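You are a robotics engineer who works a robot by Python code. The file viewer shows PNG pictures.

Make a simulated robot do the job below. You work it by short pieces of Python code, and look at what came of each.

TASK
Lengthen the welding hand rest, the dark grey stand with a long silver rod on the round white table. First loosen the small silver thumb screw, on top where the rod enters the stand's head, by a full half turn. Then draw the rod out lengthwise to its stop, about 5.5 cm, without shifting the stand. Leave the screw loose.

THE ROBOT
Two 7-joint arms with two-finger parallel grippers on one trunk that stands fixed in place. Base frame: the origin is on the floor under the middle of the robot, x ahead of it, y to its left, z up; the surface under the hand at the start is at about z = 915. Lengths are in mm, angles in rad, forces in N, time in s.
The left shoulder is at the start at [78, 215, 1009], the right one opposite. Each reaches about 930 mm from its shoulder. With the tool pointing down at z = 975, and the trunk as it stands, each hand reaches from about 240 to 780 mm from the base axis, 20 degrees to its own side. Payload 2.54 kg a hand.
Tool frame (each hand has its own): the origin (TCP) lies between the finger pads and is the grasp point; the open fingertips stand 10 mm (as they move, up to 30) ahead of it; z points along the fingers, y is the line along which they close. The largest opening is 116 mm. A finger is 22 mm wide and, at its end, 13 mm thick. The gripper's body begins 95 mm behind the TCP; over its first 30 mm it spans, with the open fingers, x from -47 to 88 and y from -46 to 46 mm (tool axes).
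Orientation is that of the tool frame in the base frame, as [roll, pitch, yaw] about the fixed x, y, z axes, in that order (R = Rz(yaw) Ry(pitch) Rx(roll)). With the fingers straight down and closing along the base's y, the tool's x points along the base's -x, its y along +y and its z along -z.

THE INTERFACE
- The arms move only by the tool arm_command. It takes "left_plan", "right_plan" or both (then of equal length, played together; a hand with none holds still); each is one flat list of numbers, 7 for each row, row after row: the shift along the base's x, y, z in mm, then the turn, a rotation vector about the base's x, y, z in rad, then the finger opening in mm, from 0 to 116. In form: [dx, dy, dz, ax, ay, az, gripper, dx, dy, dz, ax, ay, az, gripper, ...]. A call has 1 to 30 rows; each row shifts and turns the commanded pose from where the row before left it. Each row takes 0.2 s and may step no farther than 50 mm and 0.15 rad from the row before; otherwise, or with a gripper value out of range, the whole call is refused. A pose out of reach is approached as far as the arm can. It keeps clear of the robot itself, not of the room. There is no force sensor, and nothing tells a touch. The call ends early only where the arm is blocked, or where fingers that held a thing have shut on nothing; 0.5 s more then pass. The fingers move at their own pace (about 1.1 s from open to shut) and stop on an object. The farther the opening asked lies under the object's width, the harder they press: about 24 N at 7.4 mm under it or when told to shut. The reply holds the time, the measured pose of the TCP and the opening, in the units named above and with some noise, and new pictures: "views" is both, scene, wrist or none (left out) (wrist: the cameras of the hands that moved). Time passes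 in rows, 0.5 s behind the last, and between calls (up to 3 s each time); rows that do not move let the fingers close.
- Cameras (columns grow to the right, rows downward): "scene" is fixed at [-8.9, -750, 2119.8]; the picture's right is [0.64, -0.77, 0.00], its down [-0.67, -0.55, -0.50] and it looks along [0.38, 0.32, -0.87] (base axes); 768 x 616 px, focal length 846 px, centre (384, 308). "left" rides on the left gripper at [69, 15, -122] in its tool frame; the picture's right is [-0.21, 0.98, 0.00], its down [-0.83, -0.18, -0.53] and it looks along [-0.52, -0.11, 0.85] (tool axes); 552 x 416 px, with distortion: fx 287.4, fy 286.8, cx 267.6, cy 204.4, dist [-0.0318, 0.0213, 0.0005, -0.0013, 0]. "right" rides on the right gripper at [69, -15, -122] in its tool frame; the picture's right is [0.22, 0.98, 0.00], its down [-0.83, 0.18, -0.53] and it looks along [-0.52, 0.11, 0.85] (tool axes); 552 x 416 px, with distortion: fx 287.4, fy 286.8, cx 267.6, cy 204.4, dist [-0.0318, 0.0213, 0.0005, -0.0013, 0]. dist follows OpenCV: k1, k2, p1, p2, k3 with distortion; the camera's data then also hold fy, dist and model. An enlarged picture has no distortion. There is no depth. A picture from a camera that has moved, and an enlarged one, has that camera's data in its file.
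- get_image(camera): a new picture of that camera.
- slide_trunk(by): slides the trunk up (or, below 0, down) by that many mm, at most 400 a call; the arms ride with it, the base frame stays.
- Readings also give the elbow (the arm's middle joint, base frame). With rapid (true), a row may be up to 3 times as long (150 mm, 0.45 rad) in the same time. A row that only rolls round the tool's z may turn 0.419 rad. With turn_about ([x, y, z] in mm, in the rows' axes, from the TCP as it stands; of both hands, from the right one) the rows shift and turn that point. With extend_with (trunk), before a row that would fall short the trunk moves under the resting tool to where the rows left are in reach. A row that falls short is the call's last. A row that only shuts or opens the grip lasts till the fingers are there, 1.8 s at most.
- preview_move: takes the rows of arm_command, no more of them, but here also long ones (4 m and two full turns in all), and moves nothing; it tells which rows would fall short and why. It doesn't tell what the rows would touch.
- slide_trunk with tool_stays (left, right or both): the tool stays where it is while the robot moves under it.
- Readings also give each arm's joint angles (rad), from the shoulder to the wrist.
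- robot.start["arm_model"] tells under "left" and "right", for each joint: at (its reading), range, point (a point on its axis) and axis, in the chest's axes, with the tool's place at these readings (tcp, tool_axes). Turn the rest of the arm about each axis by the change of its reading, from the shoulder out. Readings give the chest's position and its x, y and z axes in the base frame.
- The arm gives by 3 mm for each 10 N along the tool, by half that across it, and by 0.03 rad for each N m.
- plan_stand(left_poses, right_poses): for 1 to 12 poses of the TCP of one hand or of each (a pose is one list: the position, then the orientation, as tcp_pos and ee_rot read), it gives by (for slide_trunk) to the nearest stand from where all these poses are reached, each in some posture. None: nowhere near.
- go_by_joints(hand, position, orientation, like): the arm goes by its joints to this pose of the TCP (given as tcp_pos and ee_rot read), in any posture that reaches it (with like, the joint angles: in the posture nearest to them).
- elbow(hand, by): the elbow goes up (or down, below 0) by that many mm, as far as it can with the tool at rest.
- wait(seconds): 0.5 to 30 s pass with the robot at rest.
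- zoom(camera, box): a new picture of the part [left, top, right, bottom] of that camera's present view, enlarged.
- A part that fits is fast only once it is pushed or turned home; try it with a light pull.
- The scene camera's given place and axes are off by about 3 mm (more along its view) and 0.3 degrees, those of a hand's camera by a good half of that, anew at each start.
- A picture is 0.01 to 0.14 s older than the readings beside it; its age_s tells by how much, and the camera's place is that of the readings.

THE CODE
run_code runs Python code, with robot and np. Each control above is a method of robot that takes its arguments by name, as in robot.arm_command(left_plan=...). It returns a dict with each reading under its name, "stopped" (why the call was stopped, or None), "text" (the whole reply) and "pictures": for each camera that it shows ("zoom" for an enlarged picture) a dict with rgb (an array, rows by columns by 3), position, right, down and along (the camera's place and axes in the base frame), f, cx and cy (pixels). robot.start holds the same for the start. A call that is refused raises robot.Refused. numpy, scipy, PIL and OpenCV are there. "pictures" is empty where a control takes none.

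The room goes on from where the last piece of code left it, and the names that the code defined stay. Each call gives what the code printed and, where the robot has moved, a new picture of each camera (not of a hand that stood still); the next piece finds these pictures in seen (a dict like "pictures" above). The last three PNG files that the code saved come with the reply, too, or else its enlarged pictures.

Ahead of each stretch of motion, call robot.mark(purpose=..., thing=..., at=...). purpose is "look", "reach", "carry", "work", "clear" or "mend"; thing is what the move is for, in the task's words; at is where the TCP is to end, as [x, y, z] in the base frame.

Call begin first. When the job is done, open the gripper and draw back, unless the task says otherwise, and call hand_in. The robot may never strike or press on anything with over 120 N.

Request:
begin()

```text
The code runs in /workdir/runs/start0.
time: 0.0
left_tcp_pos: [466.9, 214.6, 1128.0]
left_ee_rot: [-3.141, 0.001, 3.141]
left_width: 115.9
left_joint angles: [2.412, 0.744, -1.719, 1.524, -0.946, 2.011, -2.264]
left_elbow: [261.1, 437.1, 1210.8]
right_tcp_pos: [208.8, -609.4, 1126.2]
right_ee_rot: [-3.14, -0.001, 3.141]
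right_width: 116.0
right_joint angles: [2.258, 0.257, 1.011, 1.44, 0.913, 1.93, 1.127]
right_elbow: [329.5, -319.0, 1227.1]
trunk travel left (down, up): [-245.0, 44.0]
chest position: [48.2, 0.8, 1009.1]
chest axes: [[1.0, 0.0, 0.0], [0.0, 1.0, 0.0], [0.0, 0.0, 1.0]]
at 0 s; pictures: scene, right, left
```

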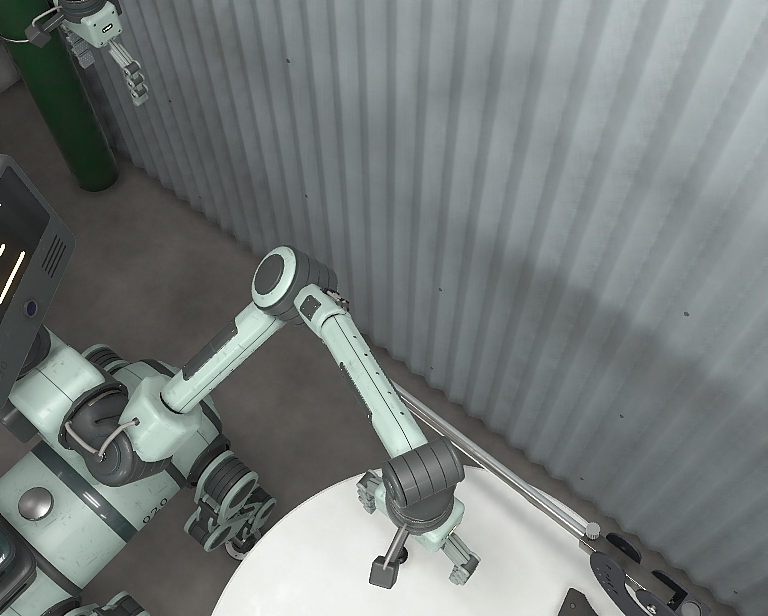

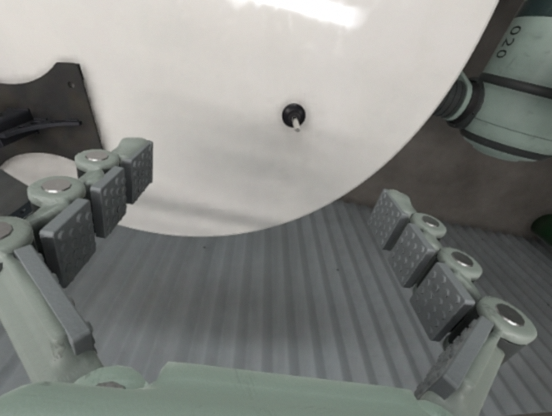

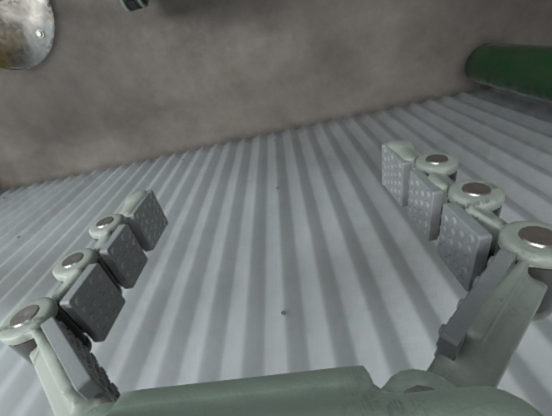

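```python
print(robot.start.keys())
print(robot.start['text'])
for k,v in robot.start['pictures'].items():
    print(k,{a:b for a,b in v.items() if a!='rgb'})
print(robot.start['arm_model'])
z=robot.zoom(camera='scene',box=[520,440,768,616])
z2=robot.zoom(camera='right',box=[0,30,190,220])
z3=robot.zoom(camera='scene',box=[340,340,768,616])
```

```text
dict_keys(['stopped', 'text', 'time', 'left_tcp_pos', 'left_ee_rot', 'left_width', 'left_joint angles', 'left_elbow', 'right_tcp_pos', 'right_ee_rot', 'right_width', 'right_joint angles', 'right_elbow', 'trunk travel left (down, up)', 'chest position', 'chest axes', 'pictures', 'arm_model'])
time: 0.0
left_tcp_pos: [466.9, 214.6, 1128.0]
left_ee_rot: [-3.141, 0.001, 3.141]
left_width: 115.9
left_joint angles: [2.412, 0.744, -1.719, 1.524, -0.946, 2.011, -2.264]
left_elbow: [261.1, 437.1, 1210.8]
right_tcp_pos: [208.8, -609.4, 1126.2]
right_ee_rot: [-3.14, -0.001, 3.141]
right_width: 116.0
right_joint angles: [2.258, 0.257, 1.011, 1.44, 0.913, 1.93, 1.127]
right_elbow: [329.5, -319.0, 1227.1]
trunk travel left (down, up): [-245.0, 44.0]
chest position: [48.2, 0.8, 1009.1]
chest axes: [[1.0, 0.0, 0.0], [0.0, 1.0, 0.0], [0.0, 0.0, 1.0]]
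scene {'position': array([  -8.9, -750. , 2119.8]), 'right': array([ 0.6378, -0.7702,  0.    ]), 'down': array([-0.6682, -0.5534, -0.4973]), 'along': array([ 0.383 ,  0.3172, -0.8676]), 'f': 846.2, 'cx': 384.0, 'cy': 308.0, 'age_s': 0.035}
right {'position': array([ 140.4, -624.9, 1246.5]), 'right': array([-0.2153,  0.9766, -0.0018]), 'down': array([0.8255, 0.183 , 0.5341]), 'along': array([ 0.5219,  0.1135, -0.8454]), 'f': 287.4, 'cx': 267.6, 'cy': 204.4, 'fy': 286.8, 'dist': array([-0.0318,  0.0213,  0.0005, -0.0013,  0.    ]), 'model': 'radial', 'age_s': 0.027}
left {'position': array([ 399.2,  229.7, 1251.3]), 'right': array([0.2141, 0.9768, 0.0015]), 'down': array([ 0.8256, -0.1818,  0.5342]), 'along': array([ 0.5221, -0.1132, -0.8453]), 'f': 287.4, 'cx': 267.6, 'cy': 204.4, 'fy': 286.8, 'dist': array([-0.0318,  0.0213,  0.0005, -0.0013,  0.    ]), 'model': 'radial', 'age_s': 0.037}
{'left': {'at': [2.41222, 0.74403, -1.71932, 1.52437, -0.94562, 2.00992, -2.26439], 'range': [[-1.15192, 2.96706], [-0.40143, 2.56563], [-2.56563, 2.56563], [0.03491, 2.51327], [-2.86234, 2.86234], [-2.00713, 2.00713], [-3.00197, 3.00197]], 'point': [[30.0, 150.6, 0.0], [30.0, 215.0, 0.0], [81.5, 286.1, 57.6], [212.7, 437.5, 200.0], [285.0, 376.0, 256.9], [418.8, 215.3, 355.4], [418.8, 215.2, 300.4]], 'axis': [[0.0, -1.0, 0.0], [-0.7456, 0.0, 0.6663], [-0.4903, -0.6773, -0.5486], [0.6706, 0.1089, -0.7338], [-0.5789, 0.6954, -0.4258], [0.7686, 0.6397, -0.0002], [-0.0004, 0.0007, 1.0]], 'slides': [False, False, False, False, False, False, False], 'tcp': [418.9, 215.1, 120.4], 'tool_axes': [[-1.0, -0.0005, -0.0004], [-0.0005, 1.0, -0.0007], [0.0004, -0.0007, -1.0]]}, 'right': {'at': [2.25811, 0.25604, 1.01002, 1.4399, 0.91263, 1.93086, 1.12713], 'range': [[-1.15192, 2.96706], [-0.40143, 2.56563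], [-2.56563, 2.56563], [0.03491, 2.51327], [-2.86234, 2.86234], [-2.00713, 2.00713], [-3.00197, 3.00197]], 'point': [[30.0, -150.6, 0.0], [30.0, -215.0, 0.0], [108.5, -241.6, 64.4], [281.7, -320.0, 220.3], [254.2, -414.9, 270.1], [161.4, -610.3, 351.7], [161.4, -610.3, 296.7]], 'axis': [[0.0, -1.0, 0.0], [0.6344, 0.0, -0.773], [0.7478, -0.2532, 0.6137], [0.4331, -0.5146, -0.74], [-0.4013, -0.8452, 0.3529], [0.9034, -0.4288, 0.0002], [0.0, -0.0006, -1.0]], 'slides': [False, False, False, False, False, False, False], 'tcp': [161.4, -610.4, 116.7], 'tool_axes': [[-1.0, -0.0005, 0.0], [-0.0005, 1.0, -0.0006], [0.0, -0.0006, -1.0]]}}
at 0 s; pictures: 002_zoom.png, 003_zoom.png, 004_zoom.png
```

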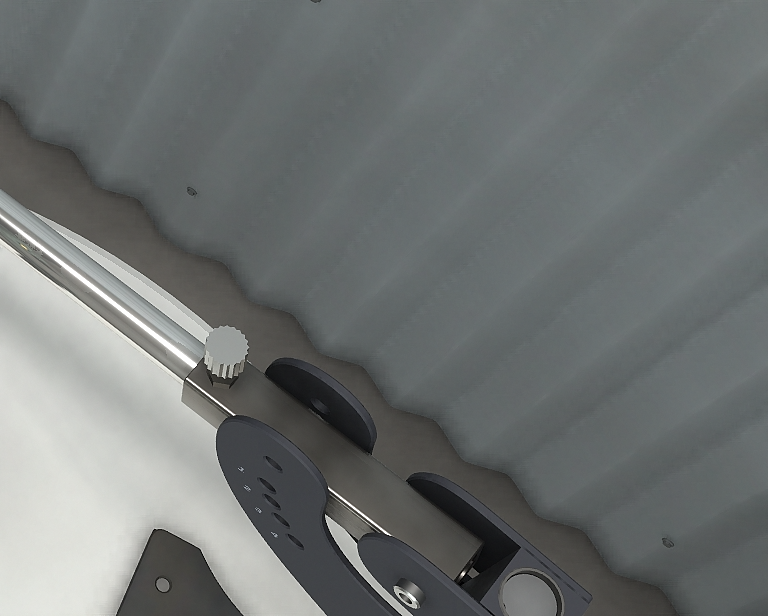

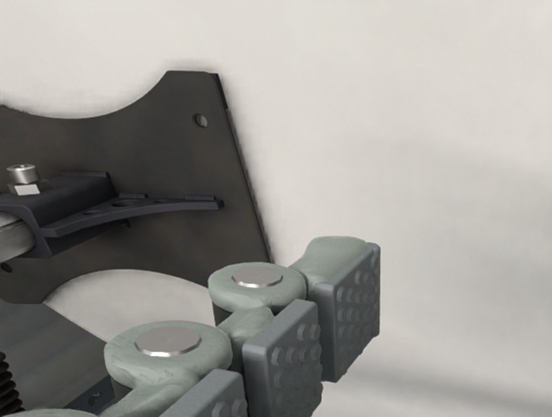

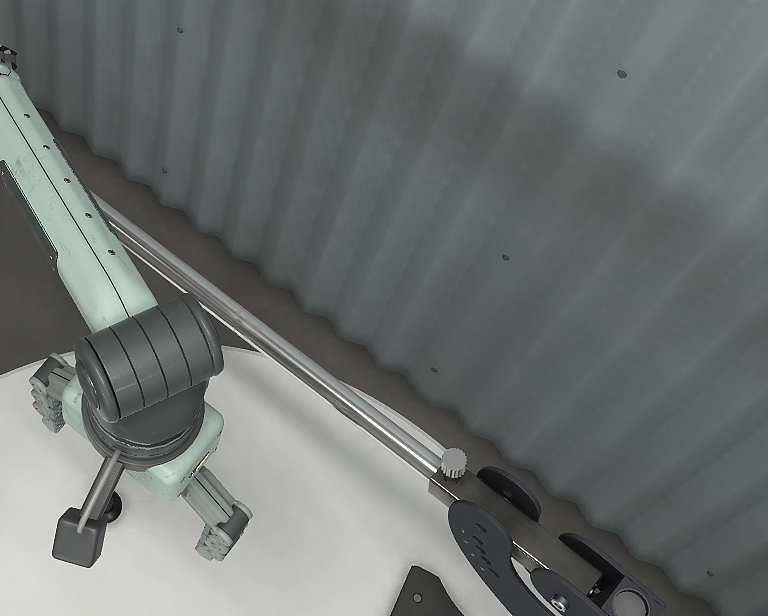

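```python
z=robot.zoom(camera='scene',box=[550,495,678,598])
z2=robot.zoom(camera='scene',box=[290,260,450,420])
z3=robot.zoom(camera='right',box=[0,0,552,416])
for zz in (z,z2,z3):
    print({a:b for a,b in zz['pictures']['zoom'].items() if a!='rgb'})
```

```text
{'position': array([  -8.9, -750. , 2119.8]), 'right': array([ 0.6378, -0.7702,  0.    ]), 'down': array([-0.6682, -0.5534, -0.4973]), 'along': array([ 0.383 ,  0.3172, -0.8676]), 'f': 5060.9, 'cx': -991.5, 'cy': -1118.4, 'age_s': 0.035}
{'position': array([  -8.9, -750. , 2119.8]), 'right': array([ 0.6378, -0.7702,  0.    ]), 'down': array([-0.6682, -0.5534, -0.4973]), 'along': array([ 0.383 ,  0.3172, -0.8676]), 'f': 3258.0, 'cx': 437.9, 'cy': 184.8, 'age_s': 0.035}
{'position': array([ 140.4, -624.9, 1246.5]), 'right': array([-0.2153,  0.9766, -0.0018]), 'down': array([0.8255, 0.183 , 0.5341]), 'along': array([ 0.5219,  0.1135, -0.8454]), 'f': 284.2, 'cx': 266.6, 'cy': 205.1, 'age_s': 0.027}
at 0 s; pictures: 005_zoom.png, 006_zoom.png, 007_zoom.png
```

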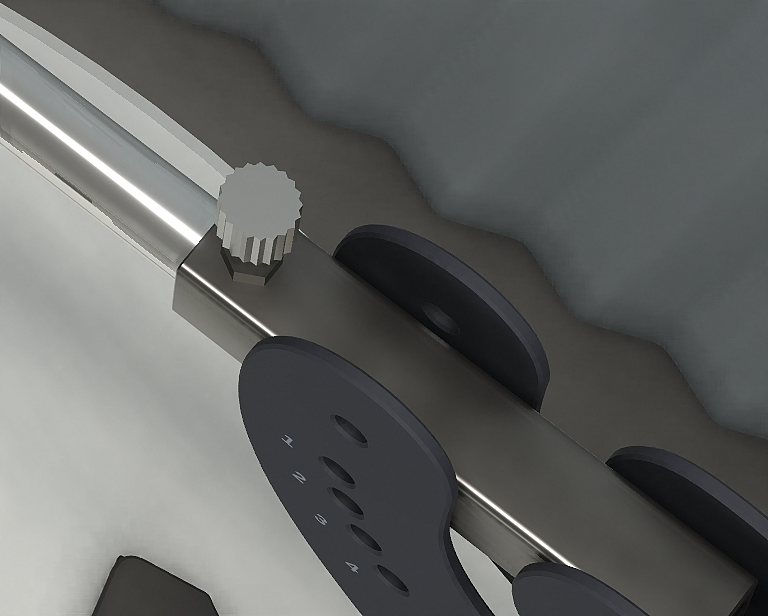

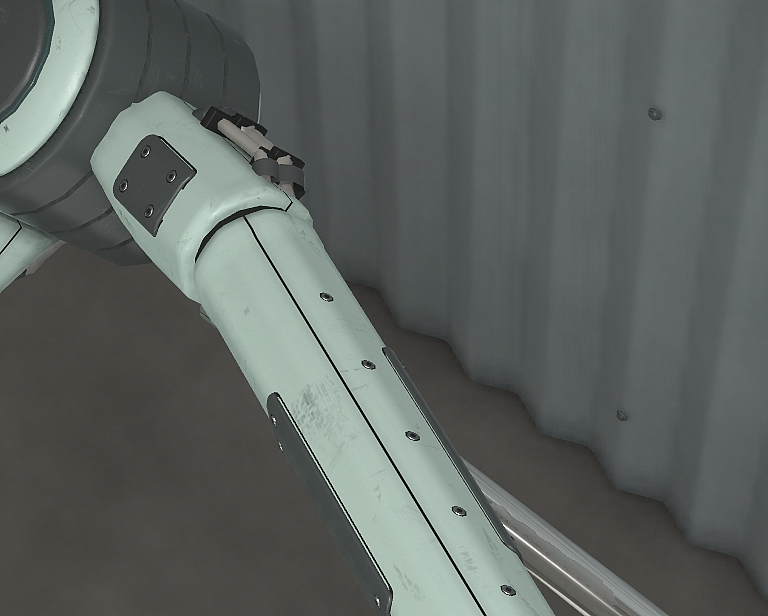

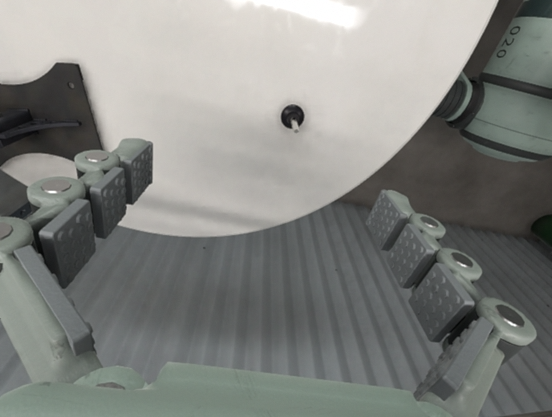

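```python
import cv2
from PIL import Image
def info(p): return {a:b for a,b in p.items() if a!='rgb'}
def Z(cam,box,name=None,gamma=None):
    p=robot.zoom(camera=cam,box=box)['pictures']['zoom']
    if name:
        im=p['rgb']
        if gamma: im=(255*(im/255.)**gamma).astype(np.uint8)
        Image.fromarray(im).save(name)
    return p
A=Z('right',[0,55,122,147],'a.png',0.6)
B=Z('right',[0,130,122,222],'b.png',0.6)
C=Z('scene',[640,513,768,616],'c.png',0.6)
print(info(A));print(info(B));print(info(C))
```

```text
{'position': array([ 140.4, -624.9, 1246.5]), 'right': array([-0.2153,  0.9766, -0.0018]), 'down': array([0.8255, 0.183 , 0.5341]), 'along': array([ 0.5219,  0.1135, -0.8454]), 'f': 1282.6, 'cx': 1204.4, 'cy': 675.6, 'age_s': 0.027}
{'position': array([ 140.4, -624.9, 1246.5]), 'right': array([-0.2153,  0.9766, -0.0018]), 'down': array([0.8255, 0.183 , 0.5341]), 'along': array([ 0.5219,  0.1135, -0.8454]), 'f': 1284.9, 'cx': 1205.9, 'cy': 337.4, 'age_s': 0.027}
{'position': array([  -8.9, -750. , 2119.8]), 'right': array([ 0.6378, -0.7702,  0.    ]), 'down': array([-0.6682, -0.5534, -0.4973]), 'along': array([ 0.383 ,  0.3172, -0.8676]), 'f': 5060.9, 'cx': -1528.5, 'cy': -1226.0, 'age_s': 0.035}
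at 0 s; pictures: a.png, b.png, c.png
```

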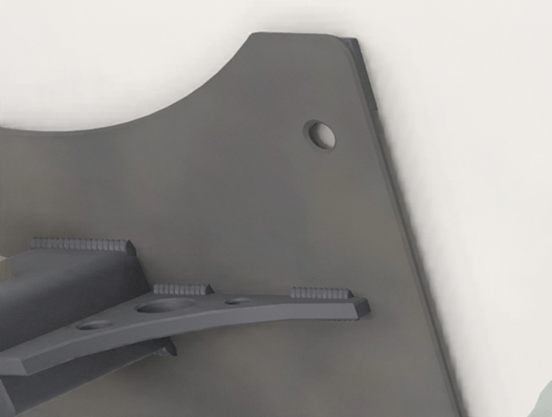

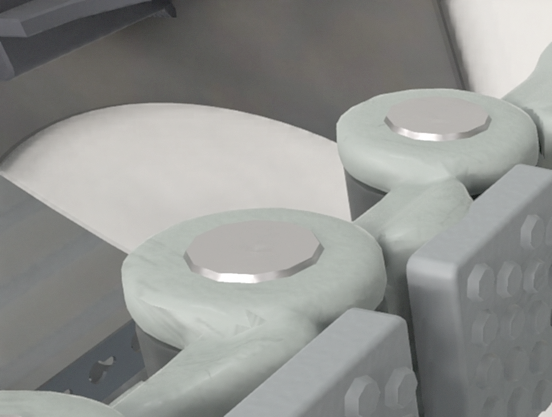

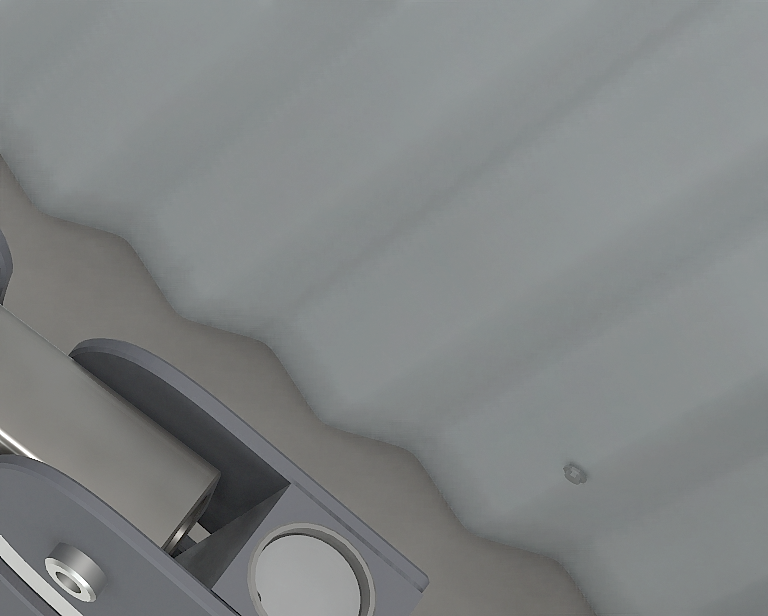

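```python
def ray(p,u,v):
    if 'dist' in p and p.get('dist') is not None:
        K=np.array([[p['f'],0,p['cx']],[0,p['fy'],p['cy']],[0,0,1.]])
        x,y=cv2.undistortPoints(np.array([[[u,v]]],float),K,np.array(p['dist']))[0,0]
    else:
        x,y=(u-p['cx'])/p['f'],(v-p['cy'])/p['f']
    return np.array(p['position'],float), p['along']+x*p['right']+y*p['down']
def atz(p,u,v,z):
    o,d=ray(p,u,v); return o+d*(z-o[2])/d[2]
def tri(*rs):
    M=np.zeros((3,3));b=np.zeros(3)
    for o,d in rs:
        d=d/np.linalg.norm(d);P=np.eye(3)-np.outer(d,d);M+=P;b+=P@o
    x=np.linalg.solve(M,b)
    return x,[float(np.linalg.norm(np.cross(x-o,d/np.linalg.norm(d)))) for o,d in rs]
def proj(p,X):
    X=np.atleast_2d(X)-p['position']
    c=np.stack([X@p['right'],X@p['down'],X@p['along']],1)
    if 'dist' in p and p.get('dist') is not None:
        K=np.array([[p['f'],0,p['cx']],[0,p['fy'],p['cy']],[0,0,1.]])
        return cv2.projectPoints(c,np.zeros(3),np.zeros(3),K,np.array(p['dist']))[0][:,0]
    return np.stack([p['cx']+p['f']*c[:,0]/c[:,2],p['cy']+p['f']*c[:,1]/c[:,2]],1)
np.set_printoptions(precision=3,suppress=True)
for n,uv in dict(hole=(320,134),e1=(348,52),e2=(452,410),col1=(135,255),col2=(30,250),col3=(175,348),gt=(368,308),c1=(252,34),c2=(335,36)).items():
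    print(n,atz(A,*uv,922))
D=Z('scene',[530,513,658,616],'a.png',0.6)
E=Z('scene',[345,500,473,603],'b.png',0.8)
F=Z('right',[250,85,342,154],'c.png',0.8)
print(info(D));print(info(E));print(info(F))
for zz in (1180,1220,1260,1300):
    print(zz,atz(C,311,583,zz),atz(z['pictures']['zoom'],260,200,zz))
```

```text
hole [ 238.013 -818.193  922.   ]
e1 [ 218.094 -809.379  922.   ]
e2 [ 302.576 -793.884  922.   ]
col1 [ 277.552 -867.158  922.   ]
col2 [ 281.872 -892.336  922.   ]
col3 [ 300.552 -862.241  922.   ]
gt [ 278.916 -812.253  922.   ]
c1 [ 218.902 -830.252  922.   ]
c2 [ 215.258 -811.835  922.   ]
{'position': array([  -8.9, -750. , 2119.8]), 'right': array([ 0.638, -0.77 ,  0.   ]), 'down': array([-0.668, -0.553, -0.497]), 'along': array([ 0.383,  0.317, -0.868]), 'f': 5060.9, 'cx': -871.9, 'cy': -1226.0, 'age_s': 0.035}
{'position': array([  -8.9, -750. , 2119.8]), 'right': array([ 0.638, -0.77 ,  0.   ]), 'down': array([-0.668, -0.553, -0.497]), 'along': array([ 0.383,  0.317, -0.868]), 'f': 5060.9, 'cx': 234.5, 'cy': -1148.3, 'age_s': 0.035}
{'position': array([ 140.4, -624.9, 1246.5]), 'right': array([-0.215,  0.977, -0.002]), 'down': array([0.826, 0.183, 0.534]), 'along': array([ 0.522,  0.114, -0.845]), 'f': 1710.9, 'cx': 105.0, 'cy': 718.1, 'age_s': 0.027}
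1180 [ 329.112 -894.345 1180.   ] [ 336.662 -766.424 1180.   ]
1220 [ 314.725 -888.201 1220.   ] [ 321.954 -765.725 1220.   ]
1260 [ 300.339 -882.058 1260.   ] [ 307.246 -765.026 1260.   ]
1300 [ 285.952 -875.914 1300.   ] [ 292.538 -764.327 1300.   ]
at 0 s; pictures: a.png, b.png, c.png
```

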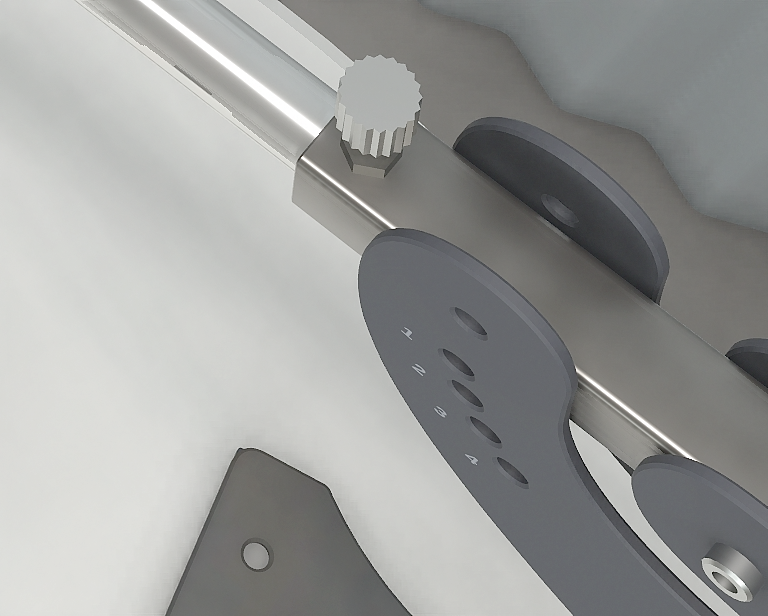

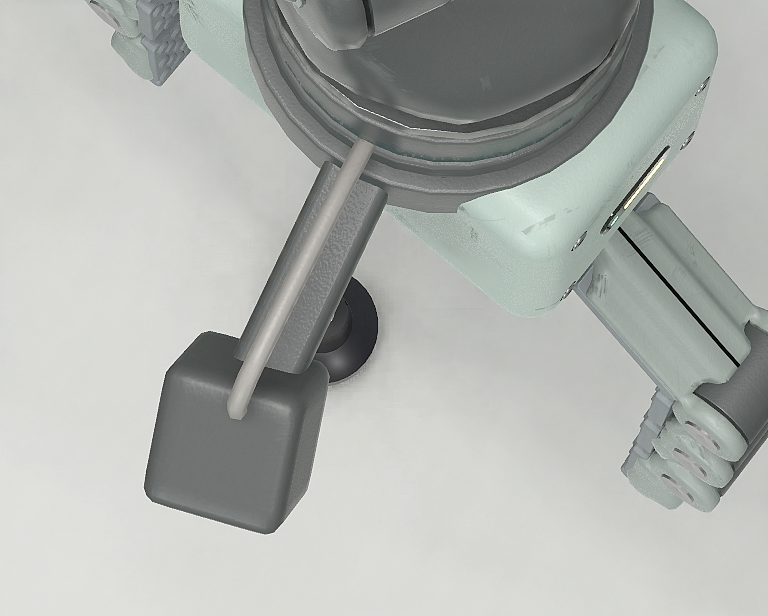

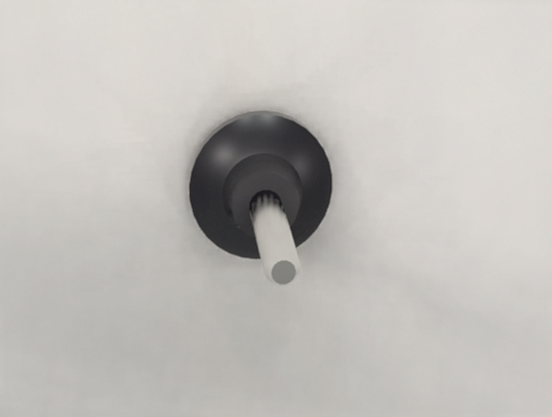

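```python
print(tri(ray(E,322,328),ray(F,261,185)))
for zp in (905,915,922):
    h1=atz(A,320,134,zp);h2=atz(D,257,554,zp);g=atz(A,362,306,zp)
    c1=atz(A,135,255,zp);c2=atz(A,30,250,zp);c3=atz(A,175,348,zp)
    print(zp,h1,h2,(h1+h2)/2,g,(c2+c3)/2)
    e=atz(D,238,452,zp)-atz(D,168,610,zp);print(np.degrees(np.arctan2(e[1],e[0])))
    e=atz(A,452,410,zp)-atz(A,348,52,zp);print(np.degrees(np.arctan2(e[1],e[0])))
G=Z('scene',[380,365,508,468],'a.png',0.8)
H=Z('scene',[470,440,598,543],'b.png',0.8)
print(info(G));print(info(H))
```

```text
(array([ 258.83 , -556.503,  757.712]), [1.8767148347192124, 1.876714834719378])
905 [ 243.127 -828.319  905.   ] [ 329.322 -807.381  905.   ] [ 286.225 -817.85   905.   ] [ 285.956 -823.566  905.   ] [ 299.113 -890.51   905.   ]
10.100443266535832
10.393149072911516
915 [ 240.119 -822.363  915.   ] [ 326.538 -806.909  915.   ] [ 283.328 -814.636  915.   ] [ 281.694 -817.749  915.   ] [ 294.465 -882.733  915.   ]
10.100443266535851
10.393149072911516
922 [ 238.013 -818.193  922.   ] [ 324.589 -806.578  922.   ] [ 281.301 -812.385  922.   ] [ 278.71  -813.677  922.   ] [ 291.212 -877.288  922.   ]
10.100443266535818
10.393149072911616
{'position': array([  -8.9, -750. , 2119.8]), 'right': array([ 0.638, -0.77 ,  0.   ]), 'down': array([-0.668, -0.553, -0.497]), 'along': array([ 0.383,  0.317, -0.868]), 'f': 5060.9, 'cx': 25.2, 'cy': -340.9, 'age_s': 0.035}
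{'position': array([  -8.9, -750. , 2119.8]), 'right': array([ 0.638, -0.77 ,  0.   ]), 'down': array([-0.668, -0.553, -0.497]), 'along': array([ 0.383,  0.317, -0.868]), 'f': 5060.9, 'cx': -513.1, 'cy': -789.4, 'age_s': 0.035}
at 0 s; pictures: a.png, b.png
```

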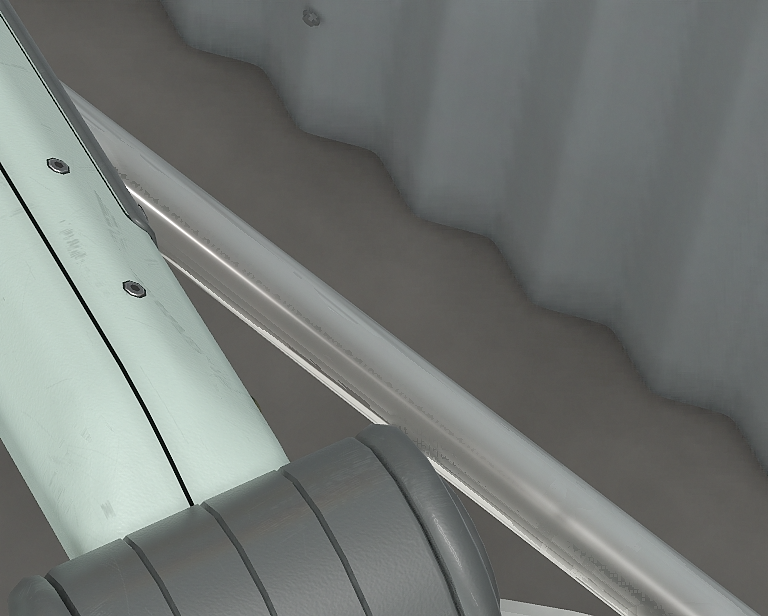

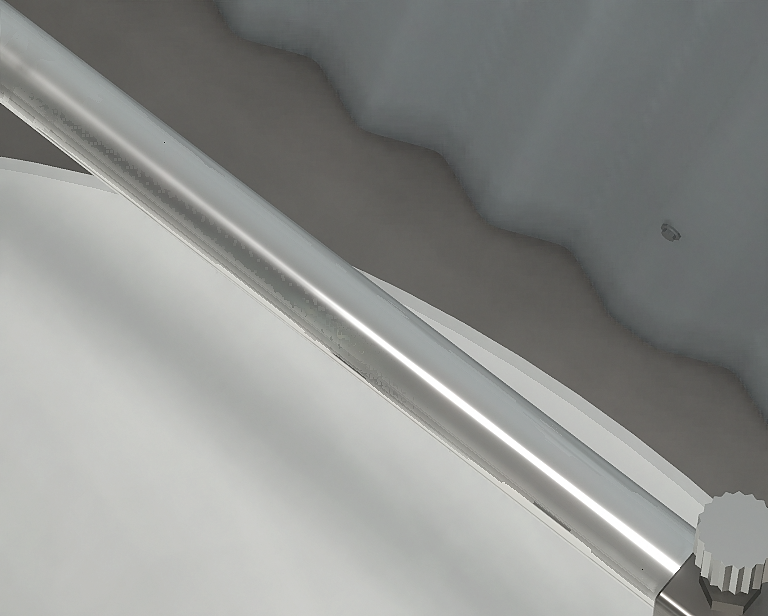

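```python
for zp in (750,765,780):
    h1=atz(A,320,134,zp);h2=atz(D,257,554,zp);g=atz(A,362,306,zp)
    c1=atz(A,135,255,zp);c2=atz(A,30,250,zp);c3=atz(A,175,348,zp)
    print(zp,h1,h2,(h1+h2)/2,g,(c2+c3)/2, np.degrees(np.arctan2(*(h2-h1)[[1,0]])))
S=z['pictures']['zoom']
for zz in (960,980,1000,1020,1040,1060,1080):
    r1=atz(G,200,235,zz-20);r2=atz(H,620,525,zz-20)
    e=r1-r2
    print(zz,atz(C,311,583,zz),atz(S,260,200,zz+10),r1,r2,np.degrees(np.arctan2(e[1],e[0])))
# table edge
sc=robot.start['pictures']['scene'];rc=robot.start['pictures']['right']
for zp in (740,760,780):
    P=np.array([atz(sc,*uv,zp) for uv in [(213,614),(245,556),(300,505),(360,474),(520,484),(560,504)]]+[atz(rc,*uv,zp) for uv in [(498,2),(465,68),(400,149),(340,198),(280,225),(200,237),(130,229)]])
    Am=np.c_[2*P[:,:2],np.ones(len(P))];s=np.linalg.lstsq(Am,(P[:,:2]**2).sum(1),rcond=None)[0]
    R=np.sqrt(s[2]+s[0]**2+s[1]**2);print(zp,s[:2],R,np.linalg.norm(P[:,:2]-s[:2],axis=1)-R)
o,d=ray(F,284,272);print([atz(F,284,272,k) for k in (800,820,840,860)],atz(F,261,185,758))
```

```text
750 [ 289.753 -920.647  750.   ] [ 372.477 -814.702  750.   ] [ 331.115 -867.675  750.   ] [ 352.021 -913.737  750.   ] [  371.149 -1011.066   750.   ] 52.016506435044064
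765 [ 285.241 -911.712  765.   ] [ 368.3   -813.994  765.   ] [ 326.771 -862.853  765.   ] [ 345.628 -905.011  765.   ] [ 364.178 -999.399  765.   ] 49.635695807899985
780 [ 280.729 -902.777  780.   ] [ 364.124 -813.285  780.   ] [ 322.426 -858.031  780.   ] [ 339.234 -896.285  780.   ] [ 357.207 -987.732  780.   ] 47.01943149980127
960 [ 408.238 -928.135  960.   ] [ 413.878 -770.093  970.   ] [ 411.084 -459.42   940.   ] [ 408.044 -748.78   940.   ] 89.39811440427869
980 [ 401.045 -925.063  980.   ] [ 406.525 -769.744  990.   ] [ 403.964 -464.346  960.   ] [ 400.976 -748.801  960.   ] 89.39811440427866
1000 [ 393.851 -921.991 1000.   ] [ 399.171 -769.394 1010.   ] [ 396.845 -469.272  980.   ] [ 393.908 -748.822  980.   ] 89.39811440427866
1020 [ 386.658 -918.919 1020.   ] [ 391.817 -769.045 1030.   ] [ 389.725 -474.198 1000.   ] [ 386.84  -748.842 1000.   ] 89.39811440427869
1040 [ 379.465 -915.848 1040.   ] [ 384.463 -768.695 1050.   ] [ 382.606 -479.124 1020.   ] [ 379.772 -748.863 1020.   ] 89.39811440427866
1060 [ 372.272 -912.776 1060.   ] [ 377.109 -768.346 1070.   ] [ 375.486 -484.05  1040.   ] [ 372.704 -748.884 1040.   ] 89.39811440427867
1080 [ 365.078 -909.704 1080.   ] [ 369.755 -767.996 1090.   ] [ 368.366 -488.976 1060.   ] [ 365.636 -748.904 1060.   ] 89.39811440427867
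740 [ 160.559 -722.477] 385.1205699828647 [-19.791 -24.729 -35.729 -41.087 -51.492 -47.662  49.335  37.679  13.996
   8.306  10.055  26.774  52.778]
760 [ 153.64  -725.141] 378.6882925843397 [-18.431 -21.961 -31.33  -35.503 -45.005 -41.567  43.252  33.497  12.734
   8.117   9.496  23.653  46.128]
780 [ 146.948 -727.601] 372.13329043705835 [-16.976 -19.178 -27.008 -30.063 -38.664 -35.575  37.297  29.355  11.368
   7.749   8.775  20.497  39.584]
[array([ 269.217, -548.752,  800.   ]), array([ 263.447, -552.163,  820.   ]), array([ 257.677, -555.574,  840.   ]), array([ 251.907, -558.985,  860.   ])] [ 258.69  -554.653  758.   ]
at 0 s; pictures: none, as the robot has not moved
```

```python
for zp in (860,880,900,910,915,920,930):
    P=np.array([atz(sc,*uv,zp) for uv in [(213,614),(245,556),(300,505),(360,474),(520,484),(560,504)]]+[atz(rc,*uv,zp) for uv in [(498,2),(465,68),(400,149),(340,198),(280,225),(200,237),(130,229)]])
    Am=np.c_[2*P[:,:2],np.ones(len(P))];s=np.linalg.lstsq(Am,(P[:,:2]**2).sum(1),rcond=None)[0]
    R=np.sqrt(s[2]+s[0]**2+s[1]**2);print(zp,s[:2],R,np.linalg.norm(P[:,:2]-s[:2],axis=1)-R)
print(atz(F,261,185,915),atz(E,322,328,915))
print(ray(F,261,185),ray(E,322,328))
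```

```text
860 [ 123.625 -734.17 ] 343.31469779037985 [ -9.742  -7.795 -10.671 -10.065 -14.863 -12.559  15.071  13.25    4.649
   4.182   3.983   7.51   14.889]
880 [ 119.054 -734.565] 334.97108428041184 [-7.42  -4.847 -6.884 -5.605 -9.314 -6.995  9.99   9.344  2.58   2.668
  2.225  4.161  9.201]
900 [ 115.2   -734.226] 325.9046457655792 [-4.804 -1.834 -3.244 -1.41  -3.924 -1.47   5.125  5.479  0.315  0.857
  0.199  0.76   3.754]
910 [ 113.584 -733.735] 321.04719647564815 [-3.367 -0.298 -1.486  0.577 -1.285  1.288  2.775  3.559 -0.9   -0.171
 -0.923 -0.962  1.129]
915 [ 112.861 -733.399] 318.5273051980916 [-2.612  0.478 -0.623  1.541  0.02   2.667  1.621  2.601 -1.53  -0.717
 -1.514 -1.83  -0.159]
920 [ 112.199 -733.   ] 315.9425906878507 [-1.832  1.261  0.229  2.485  1.316  4.048  0.48   1.645 -2.175 -1.286
 -2.124 -2.702 -1.429]
930 [ 111.066 -732.   ] 310.56620837193566 [-0.189  2.846  1.896  4.308  3.883  6.818 -1.759 -0.267 -3.515 -2.494
 -3.408 -4.462 -3.917]
[ 220.672 -577.23   915.   ] [ 227.986 -580.519  915.   ]
(array([ 140.4, -624.9, 1246.5]), array([ 0.245,  0.146, -1.012])) (array([  -8.9, -750. , 2119.8]), array([ 0.199,  0.142, -1.013]))
at 0 s; pictures: none, as the robot has not moved
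```

```python
from scipy.spatial.transform import Rotation as Ro
from scipy.optimize import least_squares
AM=robot.start['arm_model']['right']
q0m=np.array(AM['at']);PT=np.array(AM['point']);AX=np.array(AM['axis']);AX/=np.linalg.norm(AX,axis=1)[:,None];RG=np.array(AM['range'])
TA=Ro.from_matrix(np.array(AM['tool_axes']).T).as_matrix()
def fk(q,chest):
    R=np.eye(3);t=np.zeros(3);pts=[];axs=[]
    for i in range(7):
        pts.append(R@PT[i]+t+chest);axs.append(R@AX[i])
        Ri=Ro.from_rotvec(AX[i]*(q[i]-q0m[i])).as_matrix()
        t=t+R@(PT[i]-Ri@PT[i]);R=R@Ri
    return R@np.array(AM['tcp'])+t+chest,R@TA,np.array(pts),np.array(axs)
chest0=np.array(robot.start['chest position'])
p,R,pts,axs=fk(q0m,chest0);print(p,R,pts)
im=cv2.resize(sc['rgb'],None,fx=2,fy=2).copy()
for u in proj(sc,np.vstack([pts,p])): cv2.circle(im,(int(u[0]*2),int(u[1]*2)),5,(255,0,0),-1)
for y in range(-760,-380,20):
    u=proj(sc,[297+(y+760)*0.0105,y,1255])[0];cv2.circle(im,(int(u[0]*2),int(u[1]*2)),3,(0,0,255),-1)
Image.fromarray(im).save('a.png')
def Rtool(psi,th):
    # psi: azimuth from screw to wrist; th: tilt from vertical ; camera side up
    psi,th=np.radians(psi),np.radians(th)
    h=np.array([np.cos(psi),np.sin(psi),0]);up=np.array([0,0,1.])
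    zt=-h*np.sin(th)-up*np.cos(th); xt=-h*np.cos(th)+up*np.sin(th)
    return np.stack([xt,np.cross(zt,xt),zt],1)
def rpy(R): return Ro.from_matrix(R).as_euler('xyz')
def Rm(e): return Ro.from_euler('xyz',e).as_matrix()
K=np.array([297,-764.5,1283.])
for th in (0,20,30,45,55):
    out=[]
    for psi in (30,40,50,60,90,140,160,180):
        R=Rtool(psi,th);P=K-22*R[:,2]
        r=robot.plan_stand(right_poses=[list(P)+list(rpy(R))])
        out.append(r.get('by'))
    print(th,out)
print(r['text'])
R=Rtool(60,50);P=K-60*R[:,2]
rv=Ro.from_matrix(R@Rm(robot.start['right_ee_rot']).T).as_rotvec()
print(robot.preview_move(right_plan=[0,0,200,0,0,0,50]+list(P-np.array([209,-609,1326]))+list(rv)+[50]))
```

```text
[ 209.6 -609.6 1125.8] [[-1.    -0.     0.   ]
 [-0.     1.    -0.001]
 [ 0.    -0.001 -1.   ]] [[  78.2 -149.8 1009.1]
 [  78.2 -214.2 1009.1]
 [ 156.7 -240.8 1073.5]
 [ 329.9 -319.2 1229.4]
 [ 302.4 -414.1 1279.2]
 [ 209.6 -609.5 1360.8]
 [ 209.6 -609.5 1305.8]]
0 [None, None, None, None, None, None, None, None]
20 [None, None, None, None, None, None, None, None]
30 [None, None, None, None, None, None, None, None]
45 [None, None, None, None, 0.0, 0.0, None, None]
55 [None, None, None, 0.0, 0.0, 0.0, 0.0, None]
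by: None
{'stopped': None, 'text': 'right hand would fall short: row 1, 2 (row 1: joint 1, 6 at its end (1 is at the shoulder); short by 57.0 mm and 0.017 rad; another posture of the arm reaches the last pose; with extend_with the robot looks for a place from which the rows are in reach)', 'right hand would fall short': 'row 1, 2 (row 1: joint 1, 6 at its end (1 is at the shoulder); short by 57.0 mm and 0.017 rad; another posture of the arm reaches the last pose; with extend_with the robot looks for a place from which the rows are in reach)', 'pictures': {}}
at 0 s; pictures: scene, a.png
```

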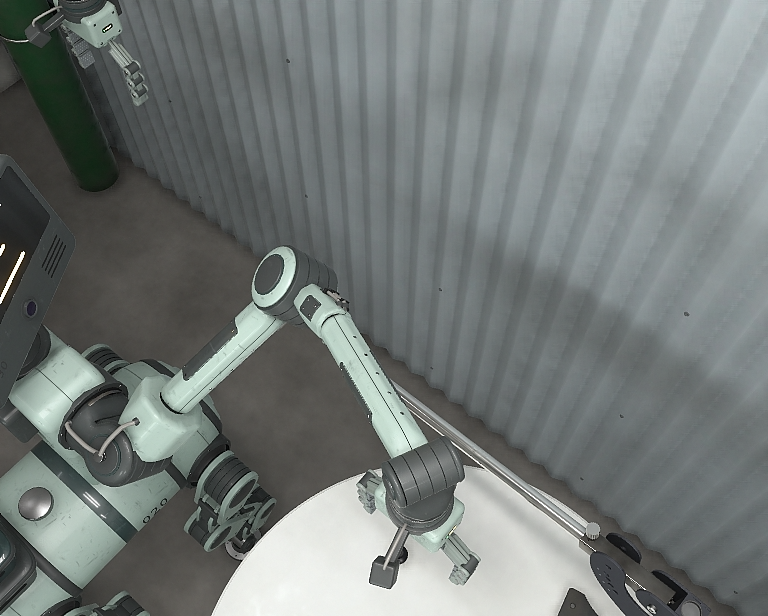

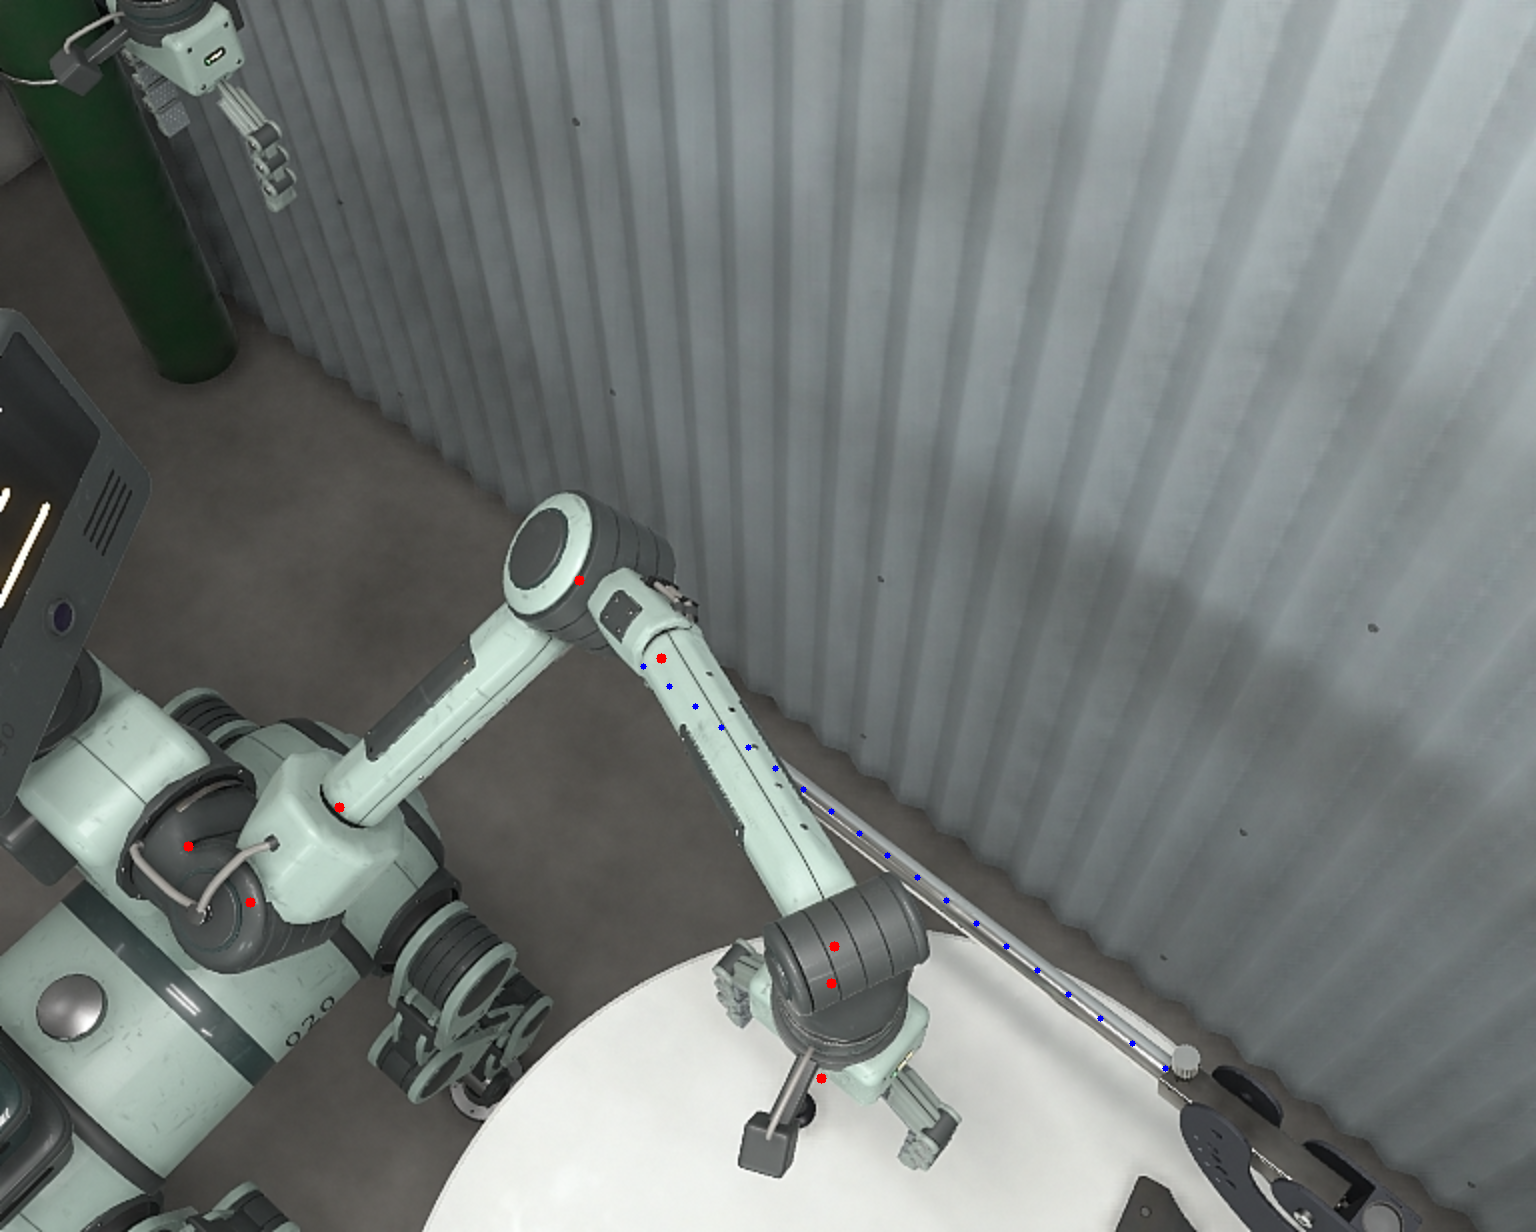

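```python
def rot(a,t):
    Kx=np.array([[0,-a[2],a[1]],[a[2],0,-a[0]],[-a[1],a[0],0]]);return np.eye(3)+np.sin(t)*Kx+(1-np.cos(t))*Kx@Kx
def fk(q,chest):
    R=np.eye(3);t=np.zeros(3);pts=[];axs=[]
    for i in range(7):
        pts.append(R@PT[i]+t+chest);axs.append(R@AX[i])
        Ri=rot(AX[i],q[i]-q0m[i])
        t=t+R@(PT[i]-Ri@PT[i]);R=R@Ri
    return R@np.array(AM['tcp'])+t+chest,R@TA,np.array(pts),np.array(axs)
p,Rz0,pts,axs=fk(np.zeros(7),np.zeros(3));print(p,Rz0,pts,axs,sep='\n')
```

```text
[  29.923 -214.995 -925.035]
[[-1. -0.  0.]
 [-0.  1. -0.]
 [-0. -0. -1.]]
[[  30.    -150.6      0.   ]
 [  30.    -215.       0.   ]
 [  29.973 -215.019 -104.963]
 [  49.92  -214.989 -350.017]
 [  29.915 -215.056 -458.839]
 [  29.891 -215.014 -690.035]
 [  29.921 -215.001 -745.035]]
[[ 0. -1.  0.]
 [-1.  0.  0.]
 [-0.  0. -1.]
 [ 0. -1. -0.]
 [-0.  0. -1.]
 [ 0. -1. -0.]
 [ 0. -0. -1.]]
at 0 s; pictures: none, as the robot has not moved
```

```python
ex,ey,ez=np.eye(3)
T0=np.diag([-1.,1,-1])
def ik(P,R,sw,chest):
    S=chest+np.array([30,-215,0.]);W=P-235*R[:,2];d=W-S;L=np.linalg.norm(d)
    a=np.array([20,0,-350.]);b=np.array([-20,0,-340.]);la,lb=np.linalg.norm(a),np.linalg.norm(b)
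    c=(L*L-la*la-lb*lb)/(2*la*lb)
    if abs(c)>1: return []
    q4=np.arccos(c)+np.arctan2(20,350)+np.arctan2(20,340)
    w=a+rot(-ey,q4)@b;u0=w/L;e0=a-(a@u0)*u0;e0/=np.linalg.norm(e0)
    u=d/L;v=ez-(ez@u)*u;v/=np.linalg.norm(v);e=v*np.cos(sw)+np.cross(v,u)*np.sin(sw)  # sw=0 elbow up, +90 forward
    R3=np.stack([u,e,np.cross(u,e)],1)@np.stack([u0,e0,np.cross(u0,e0)],1).T
    A1=-Ro.from_matrix(R3).as_euler('YXZ')
    Rw=(R3@rot(-ey,q4)).T@R@T0.T
    B1=-Ro.from_matrix(Rw).as_euler('ZYZ')
    wr=lambda x:(np.array(x)+np.pi)%(2*np.pi)-np.pi
    out=[]
    for Aa in (A1,[A1[0]+np.pi,np.pi-A1[1],A1[2]+np.pi]):
        for Bb in (B1,[B1[0]+np.pi,-B1[1],B1[2]+np.pi]):
            out.append(np.r_[wr(Aa),q4,wr(Bb)])
    return out
def margin(q): return float(np.min(np.minimum(q-RG[:,0],RG[:,1]-q)))
def swivel(q,chest):
    p,R,pts,_=fk(q,chest);u=pts[5]-pts[1];u/=np.linalg.norm(u);e=pts[3]-pts[1];v=ez-(ez@u)*u;v/=np.linalg.norm(v)
    return np.arctan2(e@np.cross(v,u),e@v)
ROD=[np.array([297,-760,1258.]),np.array([300.5,-440,1258.])]
def dseg(X,a,b):
    t=np.clip((X-a)@(b-a)/((b-a)@(b-a)),0,1);return np.linalg.norm(X-a-t[:,None]*(b-a),axis=1)
def armclear(q,chest,rod=None):
    rod=rod or ROD
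    p,R,pts,axs=fk(q,chest);s=np.linspace(0,1,25)[:,None]
    L=[(pts[1],pts[3],28),(pts[3]-30*axs[3],pts[3]+30*axs[3],42),(pts[3],pts[4],32),(pts[4],pts[5],24),(pts[5]-25*axs[5],pts[5]+25*axs[5],32),(pts[5],pts[5]+100*R[:,2],42)]
    return min(dseg(a+s*(b-a),*rod).min()-r-8 for a,b,r in L)
print(np.degrees(swivel(q0m,chest0)),armclear(q0m,chest0))
p,R,_,_=fk(q0m,chest0);print(ik(p,R,swivel(q0m,chest0),chest0))
chU=chest0+[0,0,44]
for th in (35,45,55,65,75):
  for psi in (20,30,40,50,70,90,110,130,150,170,190):
    R=Rtool(psi,th);P=K-22*R[:,2];s=''
    for sw in range(-180,180,15):
        qs=[q for q in ik(P,R,np.radians(sw),chU) if margin(q)>0.02]
        s+=('%4d'%armclear(qs[0],chU)+('a' if qs[0][1]<np.pi/2 else 'b')) if qs else '    .'
    print(th,'%3d'%psi,s)
print('      ',''.join('%5d'%k for k in range(-180,180,15)))
```

```text
75.59730971121765 -6.475978761490985
[array([ 2.258,  0.256,  1.01 ,  1.44 , -2.229, -1.931, -2.014]), array([2.258, 0.256, 1.01 , 1.44 , 0.913, 1.931, 1.127]), array([-0.884,  2.886, -2.132,  1.44 , -2.229, -1.931, -2.014]), array([-0.884,  2.886, -2.132,  1.44 ,  0.913,  1.931,  1.127])]
35  20     .    .    .    .    .    .    .    .    .    .    .    .    .    .    .    .    .    .    .    .    .    .    .    .
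35  30     .    .    .    .    .    .    .    .    .    .    .    .    .    .    .    .    .    .    .    .    .    .    .    .
35  40     .    .    .    .    .    .    .    .    .    .    .    .    .    .    .    .    .    .    .    .    .    .    .    .
35  50     .    .    .    .    .    .    .    .    .    .    .    .    .    .    .    .    .    .    .    .    .    .    .    .
35  70     .    .    .    .    .    .    . 106b 106b 106b    . 106a 106a  99a  82a  64a  45a  25a   6a  -6a -18a -27a    .    .
35  90     .    .    .    .    .    . 103b 103b 103b    .    .    .    . 103a 103a  96a  70a  44a  19a   2a -20a -29a    .    .
35 110     .    .    .    . 106b 106b 106b 106b 106b    .    .    .    . 106a 106a  97a  65a  32a   2a -13a -38a    .    .    .
35 130     .    .    .    . 114b 114b 114b 114b 114b    .    .    .    . 114a 112a  79a  43a   7a -20a -21a    .    .    .    .
35 150     .    .    . 122b 122b 122b 122b 122b 122b    .    .    .    . 121a  91a  62a  35a  16a    .    .    .    .    .    .
35 170     .    .    . 127b 127b 127b 127b 127b 127b 127b 127b 122b 112b 104b  98a  95a  95a    .    .    .    .    .    .    .
35 190     .    .    .    .    .    .    .    .    .    .    .    .    .    .    .    .    .    .    .    .    .    .    .    .
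45  20     .    .    .    .    .    .    .    .    .    .    .    .    .    .    .    .    .    .    .    .    .    .    .    .
45  30     .    .    .    .    .    .    .    .    .    .    .    .    .    .    .    .    .    .    .    .    .    .    .    .
45  40     .    .    .    .    .    .    .    .    .    .    .    .    .    .    .    .    .    .    .    .    .    .    .    .
45  50     .    .    .    .    .    .    .    .  69b  76b    .    .  68a  59a  50a  40a  30a  20a  12a   6a  -1a  -5a  -7a    .
45  70     .    .    .    .    .    .    .  90b  90b    .    .    .  90a  90a  90a  90a  88a  72a  55a  38a  25a  17a   9a    .
45  90     .    .    .    .    .  86b  86b  86b  86b    .    .    .    .  86a  86a  86a  86a  78a  53a  29a   9a   0a -15a    .
45 110     .    .    .    .  91b  91b  91b  91b    .    .    .    .    .  91a  91a  91a  91a  66a  32a   0a -21a    .    .    .
45 130     .    .    . 103b 103b 103b 103b 103b    .    .    .    .    . 103a 103a 103a  63a  23a  -6a -35a    .    .    .    .
45 150     .    . 116b 116b 116b 116b 116b 116b    .    .    .    .    .    . 109a  69a  28a  -5a    .    .    .    .    .    .
45 170     .    . 124b 124b 124b 124b 124b 124b 124b 124b 124b    .    .    .  93a  71a  56a    .    .    .    .    .    .    .
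45 190     .    .    .    .    .    .    .    .    .    .    .    .    .    .    .    .    .    .    .    .    .    .    .    .
55  20     .    .    .    .    .    .    .    .    .    .    .    .    .    .    .    .    .    .    .    .    .    .    .    .
55  30     .    .    .    .    .    .    .    .    .    .    .    .    .    .    .    .    .    .    .    .    .    .    .    .
55  40     .    .    .    .    .    .    .    .    .  33b  36b    .  31a  28a  25a  22a  19a  16a  14a  13a  12a  13a  13a  10a
55  50     .    .    .    .    .    .    .    .  67b  79b    .    .  84a  81a  77a  72a  66a  61a  55a  51a  47a  45a  42a  34a
55  70     .    .    .    .    .    .    .  72b  72b    .    .    .    .  72a  72a  72a  72a  72a  72a  64a  54a  47a  40a  25a
55  90     .    .    .    .    .  65b  65b  65b  65b    .    .    .    .  65a  65a  65a  65a  65a  63a  43a  28a  15a   0a -20a
55 110     .    .    .  73b  73b  73b  73b  73b    .    .    .    .    .    .  73a  73a  73a  68a  34a   2a -13a -30a    .    .
55 130     .    .  92b  92b  92b  92b  92b    .    .    .    .    .    .    .  92a  92a  79a  40a  -4a -38a    .    .    .    .
55 150     . 110b 110b 110b 110b 110b 110b 110b    .    .    .    .    .    . 110a  72a  25a -17a    .    .    .    .    .    .
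55 170     . 121b 121b 121b 121b 121b 121b 121b 121b    .    .    .    .    .  94a  62a  38a    .    .    .    .    .    .    .
55 190     .    .    .    .    .    .    .    .    .    .    .    .    .    .    .    .    .    .    .    .    .    .    .    .
65  20     .    .    .    .    .    .    .    .    .    .    .    .    .    .    .    .    .    .    .    .    .    .    .    .
65  30     .    .    .    .    .    .    .    .    .    .    .    .    .    .    .    .    .    .    .    .    .    .    .    .
65  40   50a    .    .    .    .    .    .    .    .    .  41b    .  43a  44a  45a  48a  51a  54a  57a  60a  63a  65a  66a  61a
65  50   59a    .    .    .    .    .    .    .    .  69b    .    .  78a  78a  78a  78a  78a  78a  78a  78a  78a  78a  78a  72a
65  70   23a    .    .    .    .    .    .  52b  52b    .    .    .    .  52a  52a  52a  52a  52a  52a  52a  52a  52a  52a  39a
65  90  -25a    .    .    .    .  41b  41b  41b  41b    .    .    .    .  41a  41a  41a  41a  41a  41a  35a  23a  12a  -1a -18a
65 110     .    .  54a  54b  54b  54b  54b  54b    .    .    .    .    .    .  54a  54a  54a  54a  26a  -3a -22a -21a   0a    .
65 130     .  80a  80b  80b  80b  80b  80b    .    .    .    .    .    .    .  80a  80a  72a  28a -17a -30a   0a    .    .    .
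65 150  103a 103b 103b 103b 103b 103b 103b    .    .    .    .    .    .    . 103a  71a  19a -19a    .    .    .    .    .    .
65 170  117b 117b 117b 117b 117b 117b 117b 117b 117b    .    .    .    .    .  93a  53a  24a    .    .    .    .    .    .    .
65 190     . 119b 119b 119b 119b 119b 119b 119b 119b 119b 119b 119b 119b 119b 119b    .    .    .    .    .    .    .    .    .
75  20     .    .    .    .    .    .    .    .    .    .    .    .    .    .    .    .    .    .    .    .    .    .    .    .
75  30   63a    .    .    .    .    .    .    .    .    .    . -16b    .  -9a  -3a   2a  12a  22a  33a  43a  53a  61a  67a  69a
75  40   82a  75a    .    .    .    .    .    .    .    .  33b    .  40a  45a  52a  61a  70a  79a  82a  82a  82a  82a  82a  82a
75  50   66a  66a    .    .    .    .    .    .    .  47b    .    .  66a  66a  66a  66a  66a  66a  66a  66a  66a  66a  66a  66a
75  70   32a  21a    .    .    .    .    .  32b  32b  32b    .    .    .  32a  32a  32a  32a  32a  32a  32a  32a  32a  32a  32a
75  90  -26a -12a   3a  15a  15b  15b  15b  15b  15b    .    .    .    .  15a  15a  15a  15a  15a  15a  15a  10a   1a  -9a -20a
75 110     .  34a  34a  34b  34b  34b  34b  34b    .    .    .    .    .    .  34a  34a  34a  34a   5a -24a -21a  -3a  15a  34a
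75 130   68a  68a  68b  68b  68b  68b  68b    .    .    .    .    .    .  68a  68a  68a  58a  11a -33a  -3a  27a  55a  68a  68a
75 150   97a  97a  97b  97b  97b  97b  97b    .    .    .    .    .    .    .  97a  65a  13a -13a    .    .    .    .    .  97a
75 170  113a 113b 113b 113b 113b 113b 113b 113b    .    .    .    .    .    .  88a  42a    .    .    .    .    .    .    . 113a
75 190  116b 116b 116b 116b 116b 116b 116b 116b 116b 116b 116b 116b 115b 115b 109b    .    .    .    .    .    .    .    .    .
        -180 -165 -150 -135 -120 -105  -90  -75  -60  -45  -30  -15    0   15   30   45   60   75   90  105  120  135  150  165
at 0 s; pictures: none, as the robot has not moved
```

```python
robot.mark(purpose='reach',thing='thumb screw',at=[209,-609,1170])
r=robot.slide_trunk(by=44)
print(r['text'])
```

```text
time: 1.2
left_tcp_pos: [467.2, 215.0, 1171.8]
left_ee_rot: [-3.141, 0.001, 3.141]
left_width: 115.9
left_joint angles: [2.41, 0.745, -1.719, 1.525, -0.946, 2.009, -2.264]
left_elbow: [261.4, 438.4, 1251.2]
right_tcp_pos: [209.7, -609.4, 1167.7]
right_ee_rot: [-3.14, -0.001, 3.141]
right_width: 116.0
right_joint angles: [2.257, 0.257, 1.009, 1.442, 0.915, 1.932, 1.126]
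right_elbow: [329.2, -319.5, 1272.5]
trunk travel left (down, up): [-289.0, 0.0]
chest position: [48.2, 0.4, 1054.1]
chest axes: [[1.0, 0.0, -0.0002], [0.0, 1.0, 0.0], [0.0002, 0.0, 1.0]]
at 1 s; pictures: scene, right, left
```

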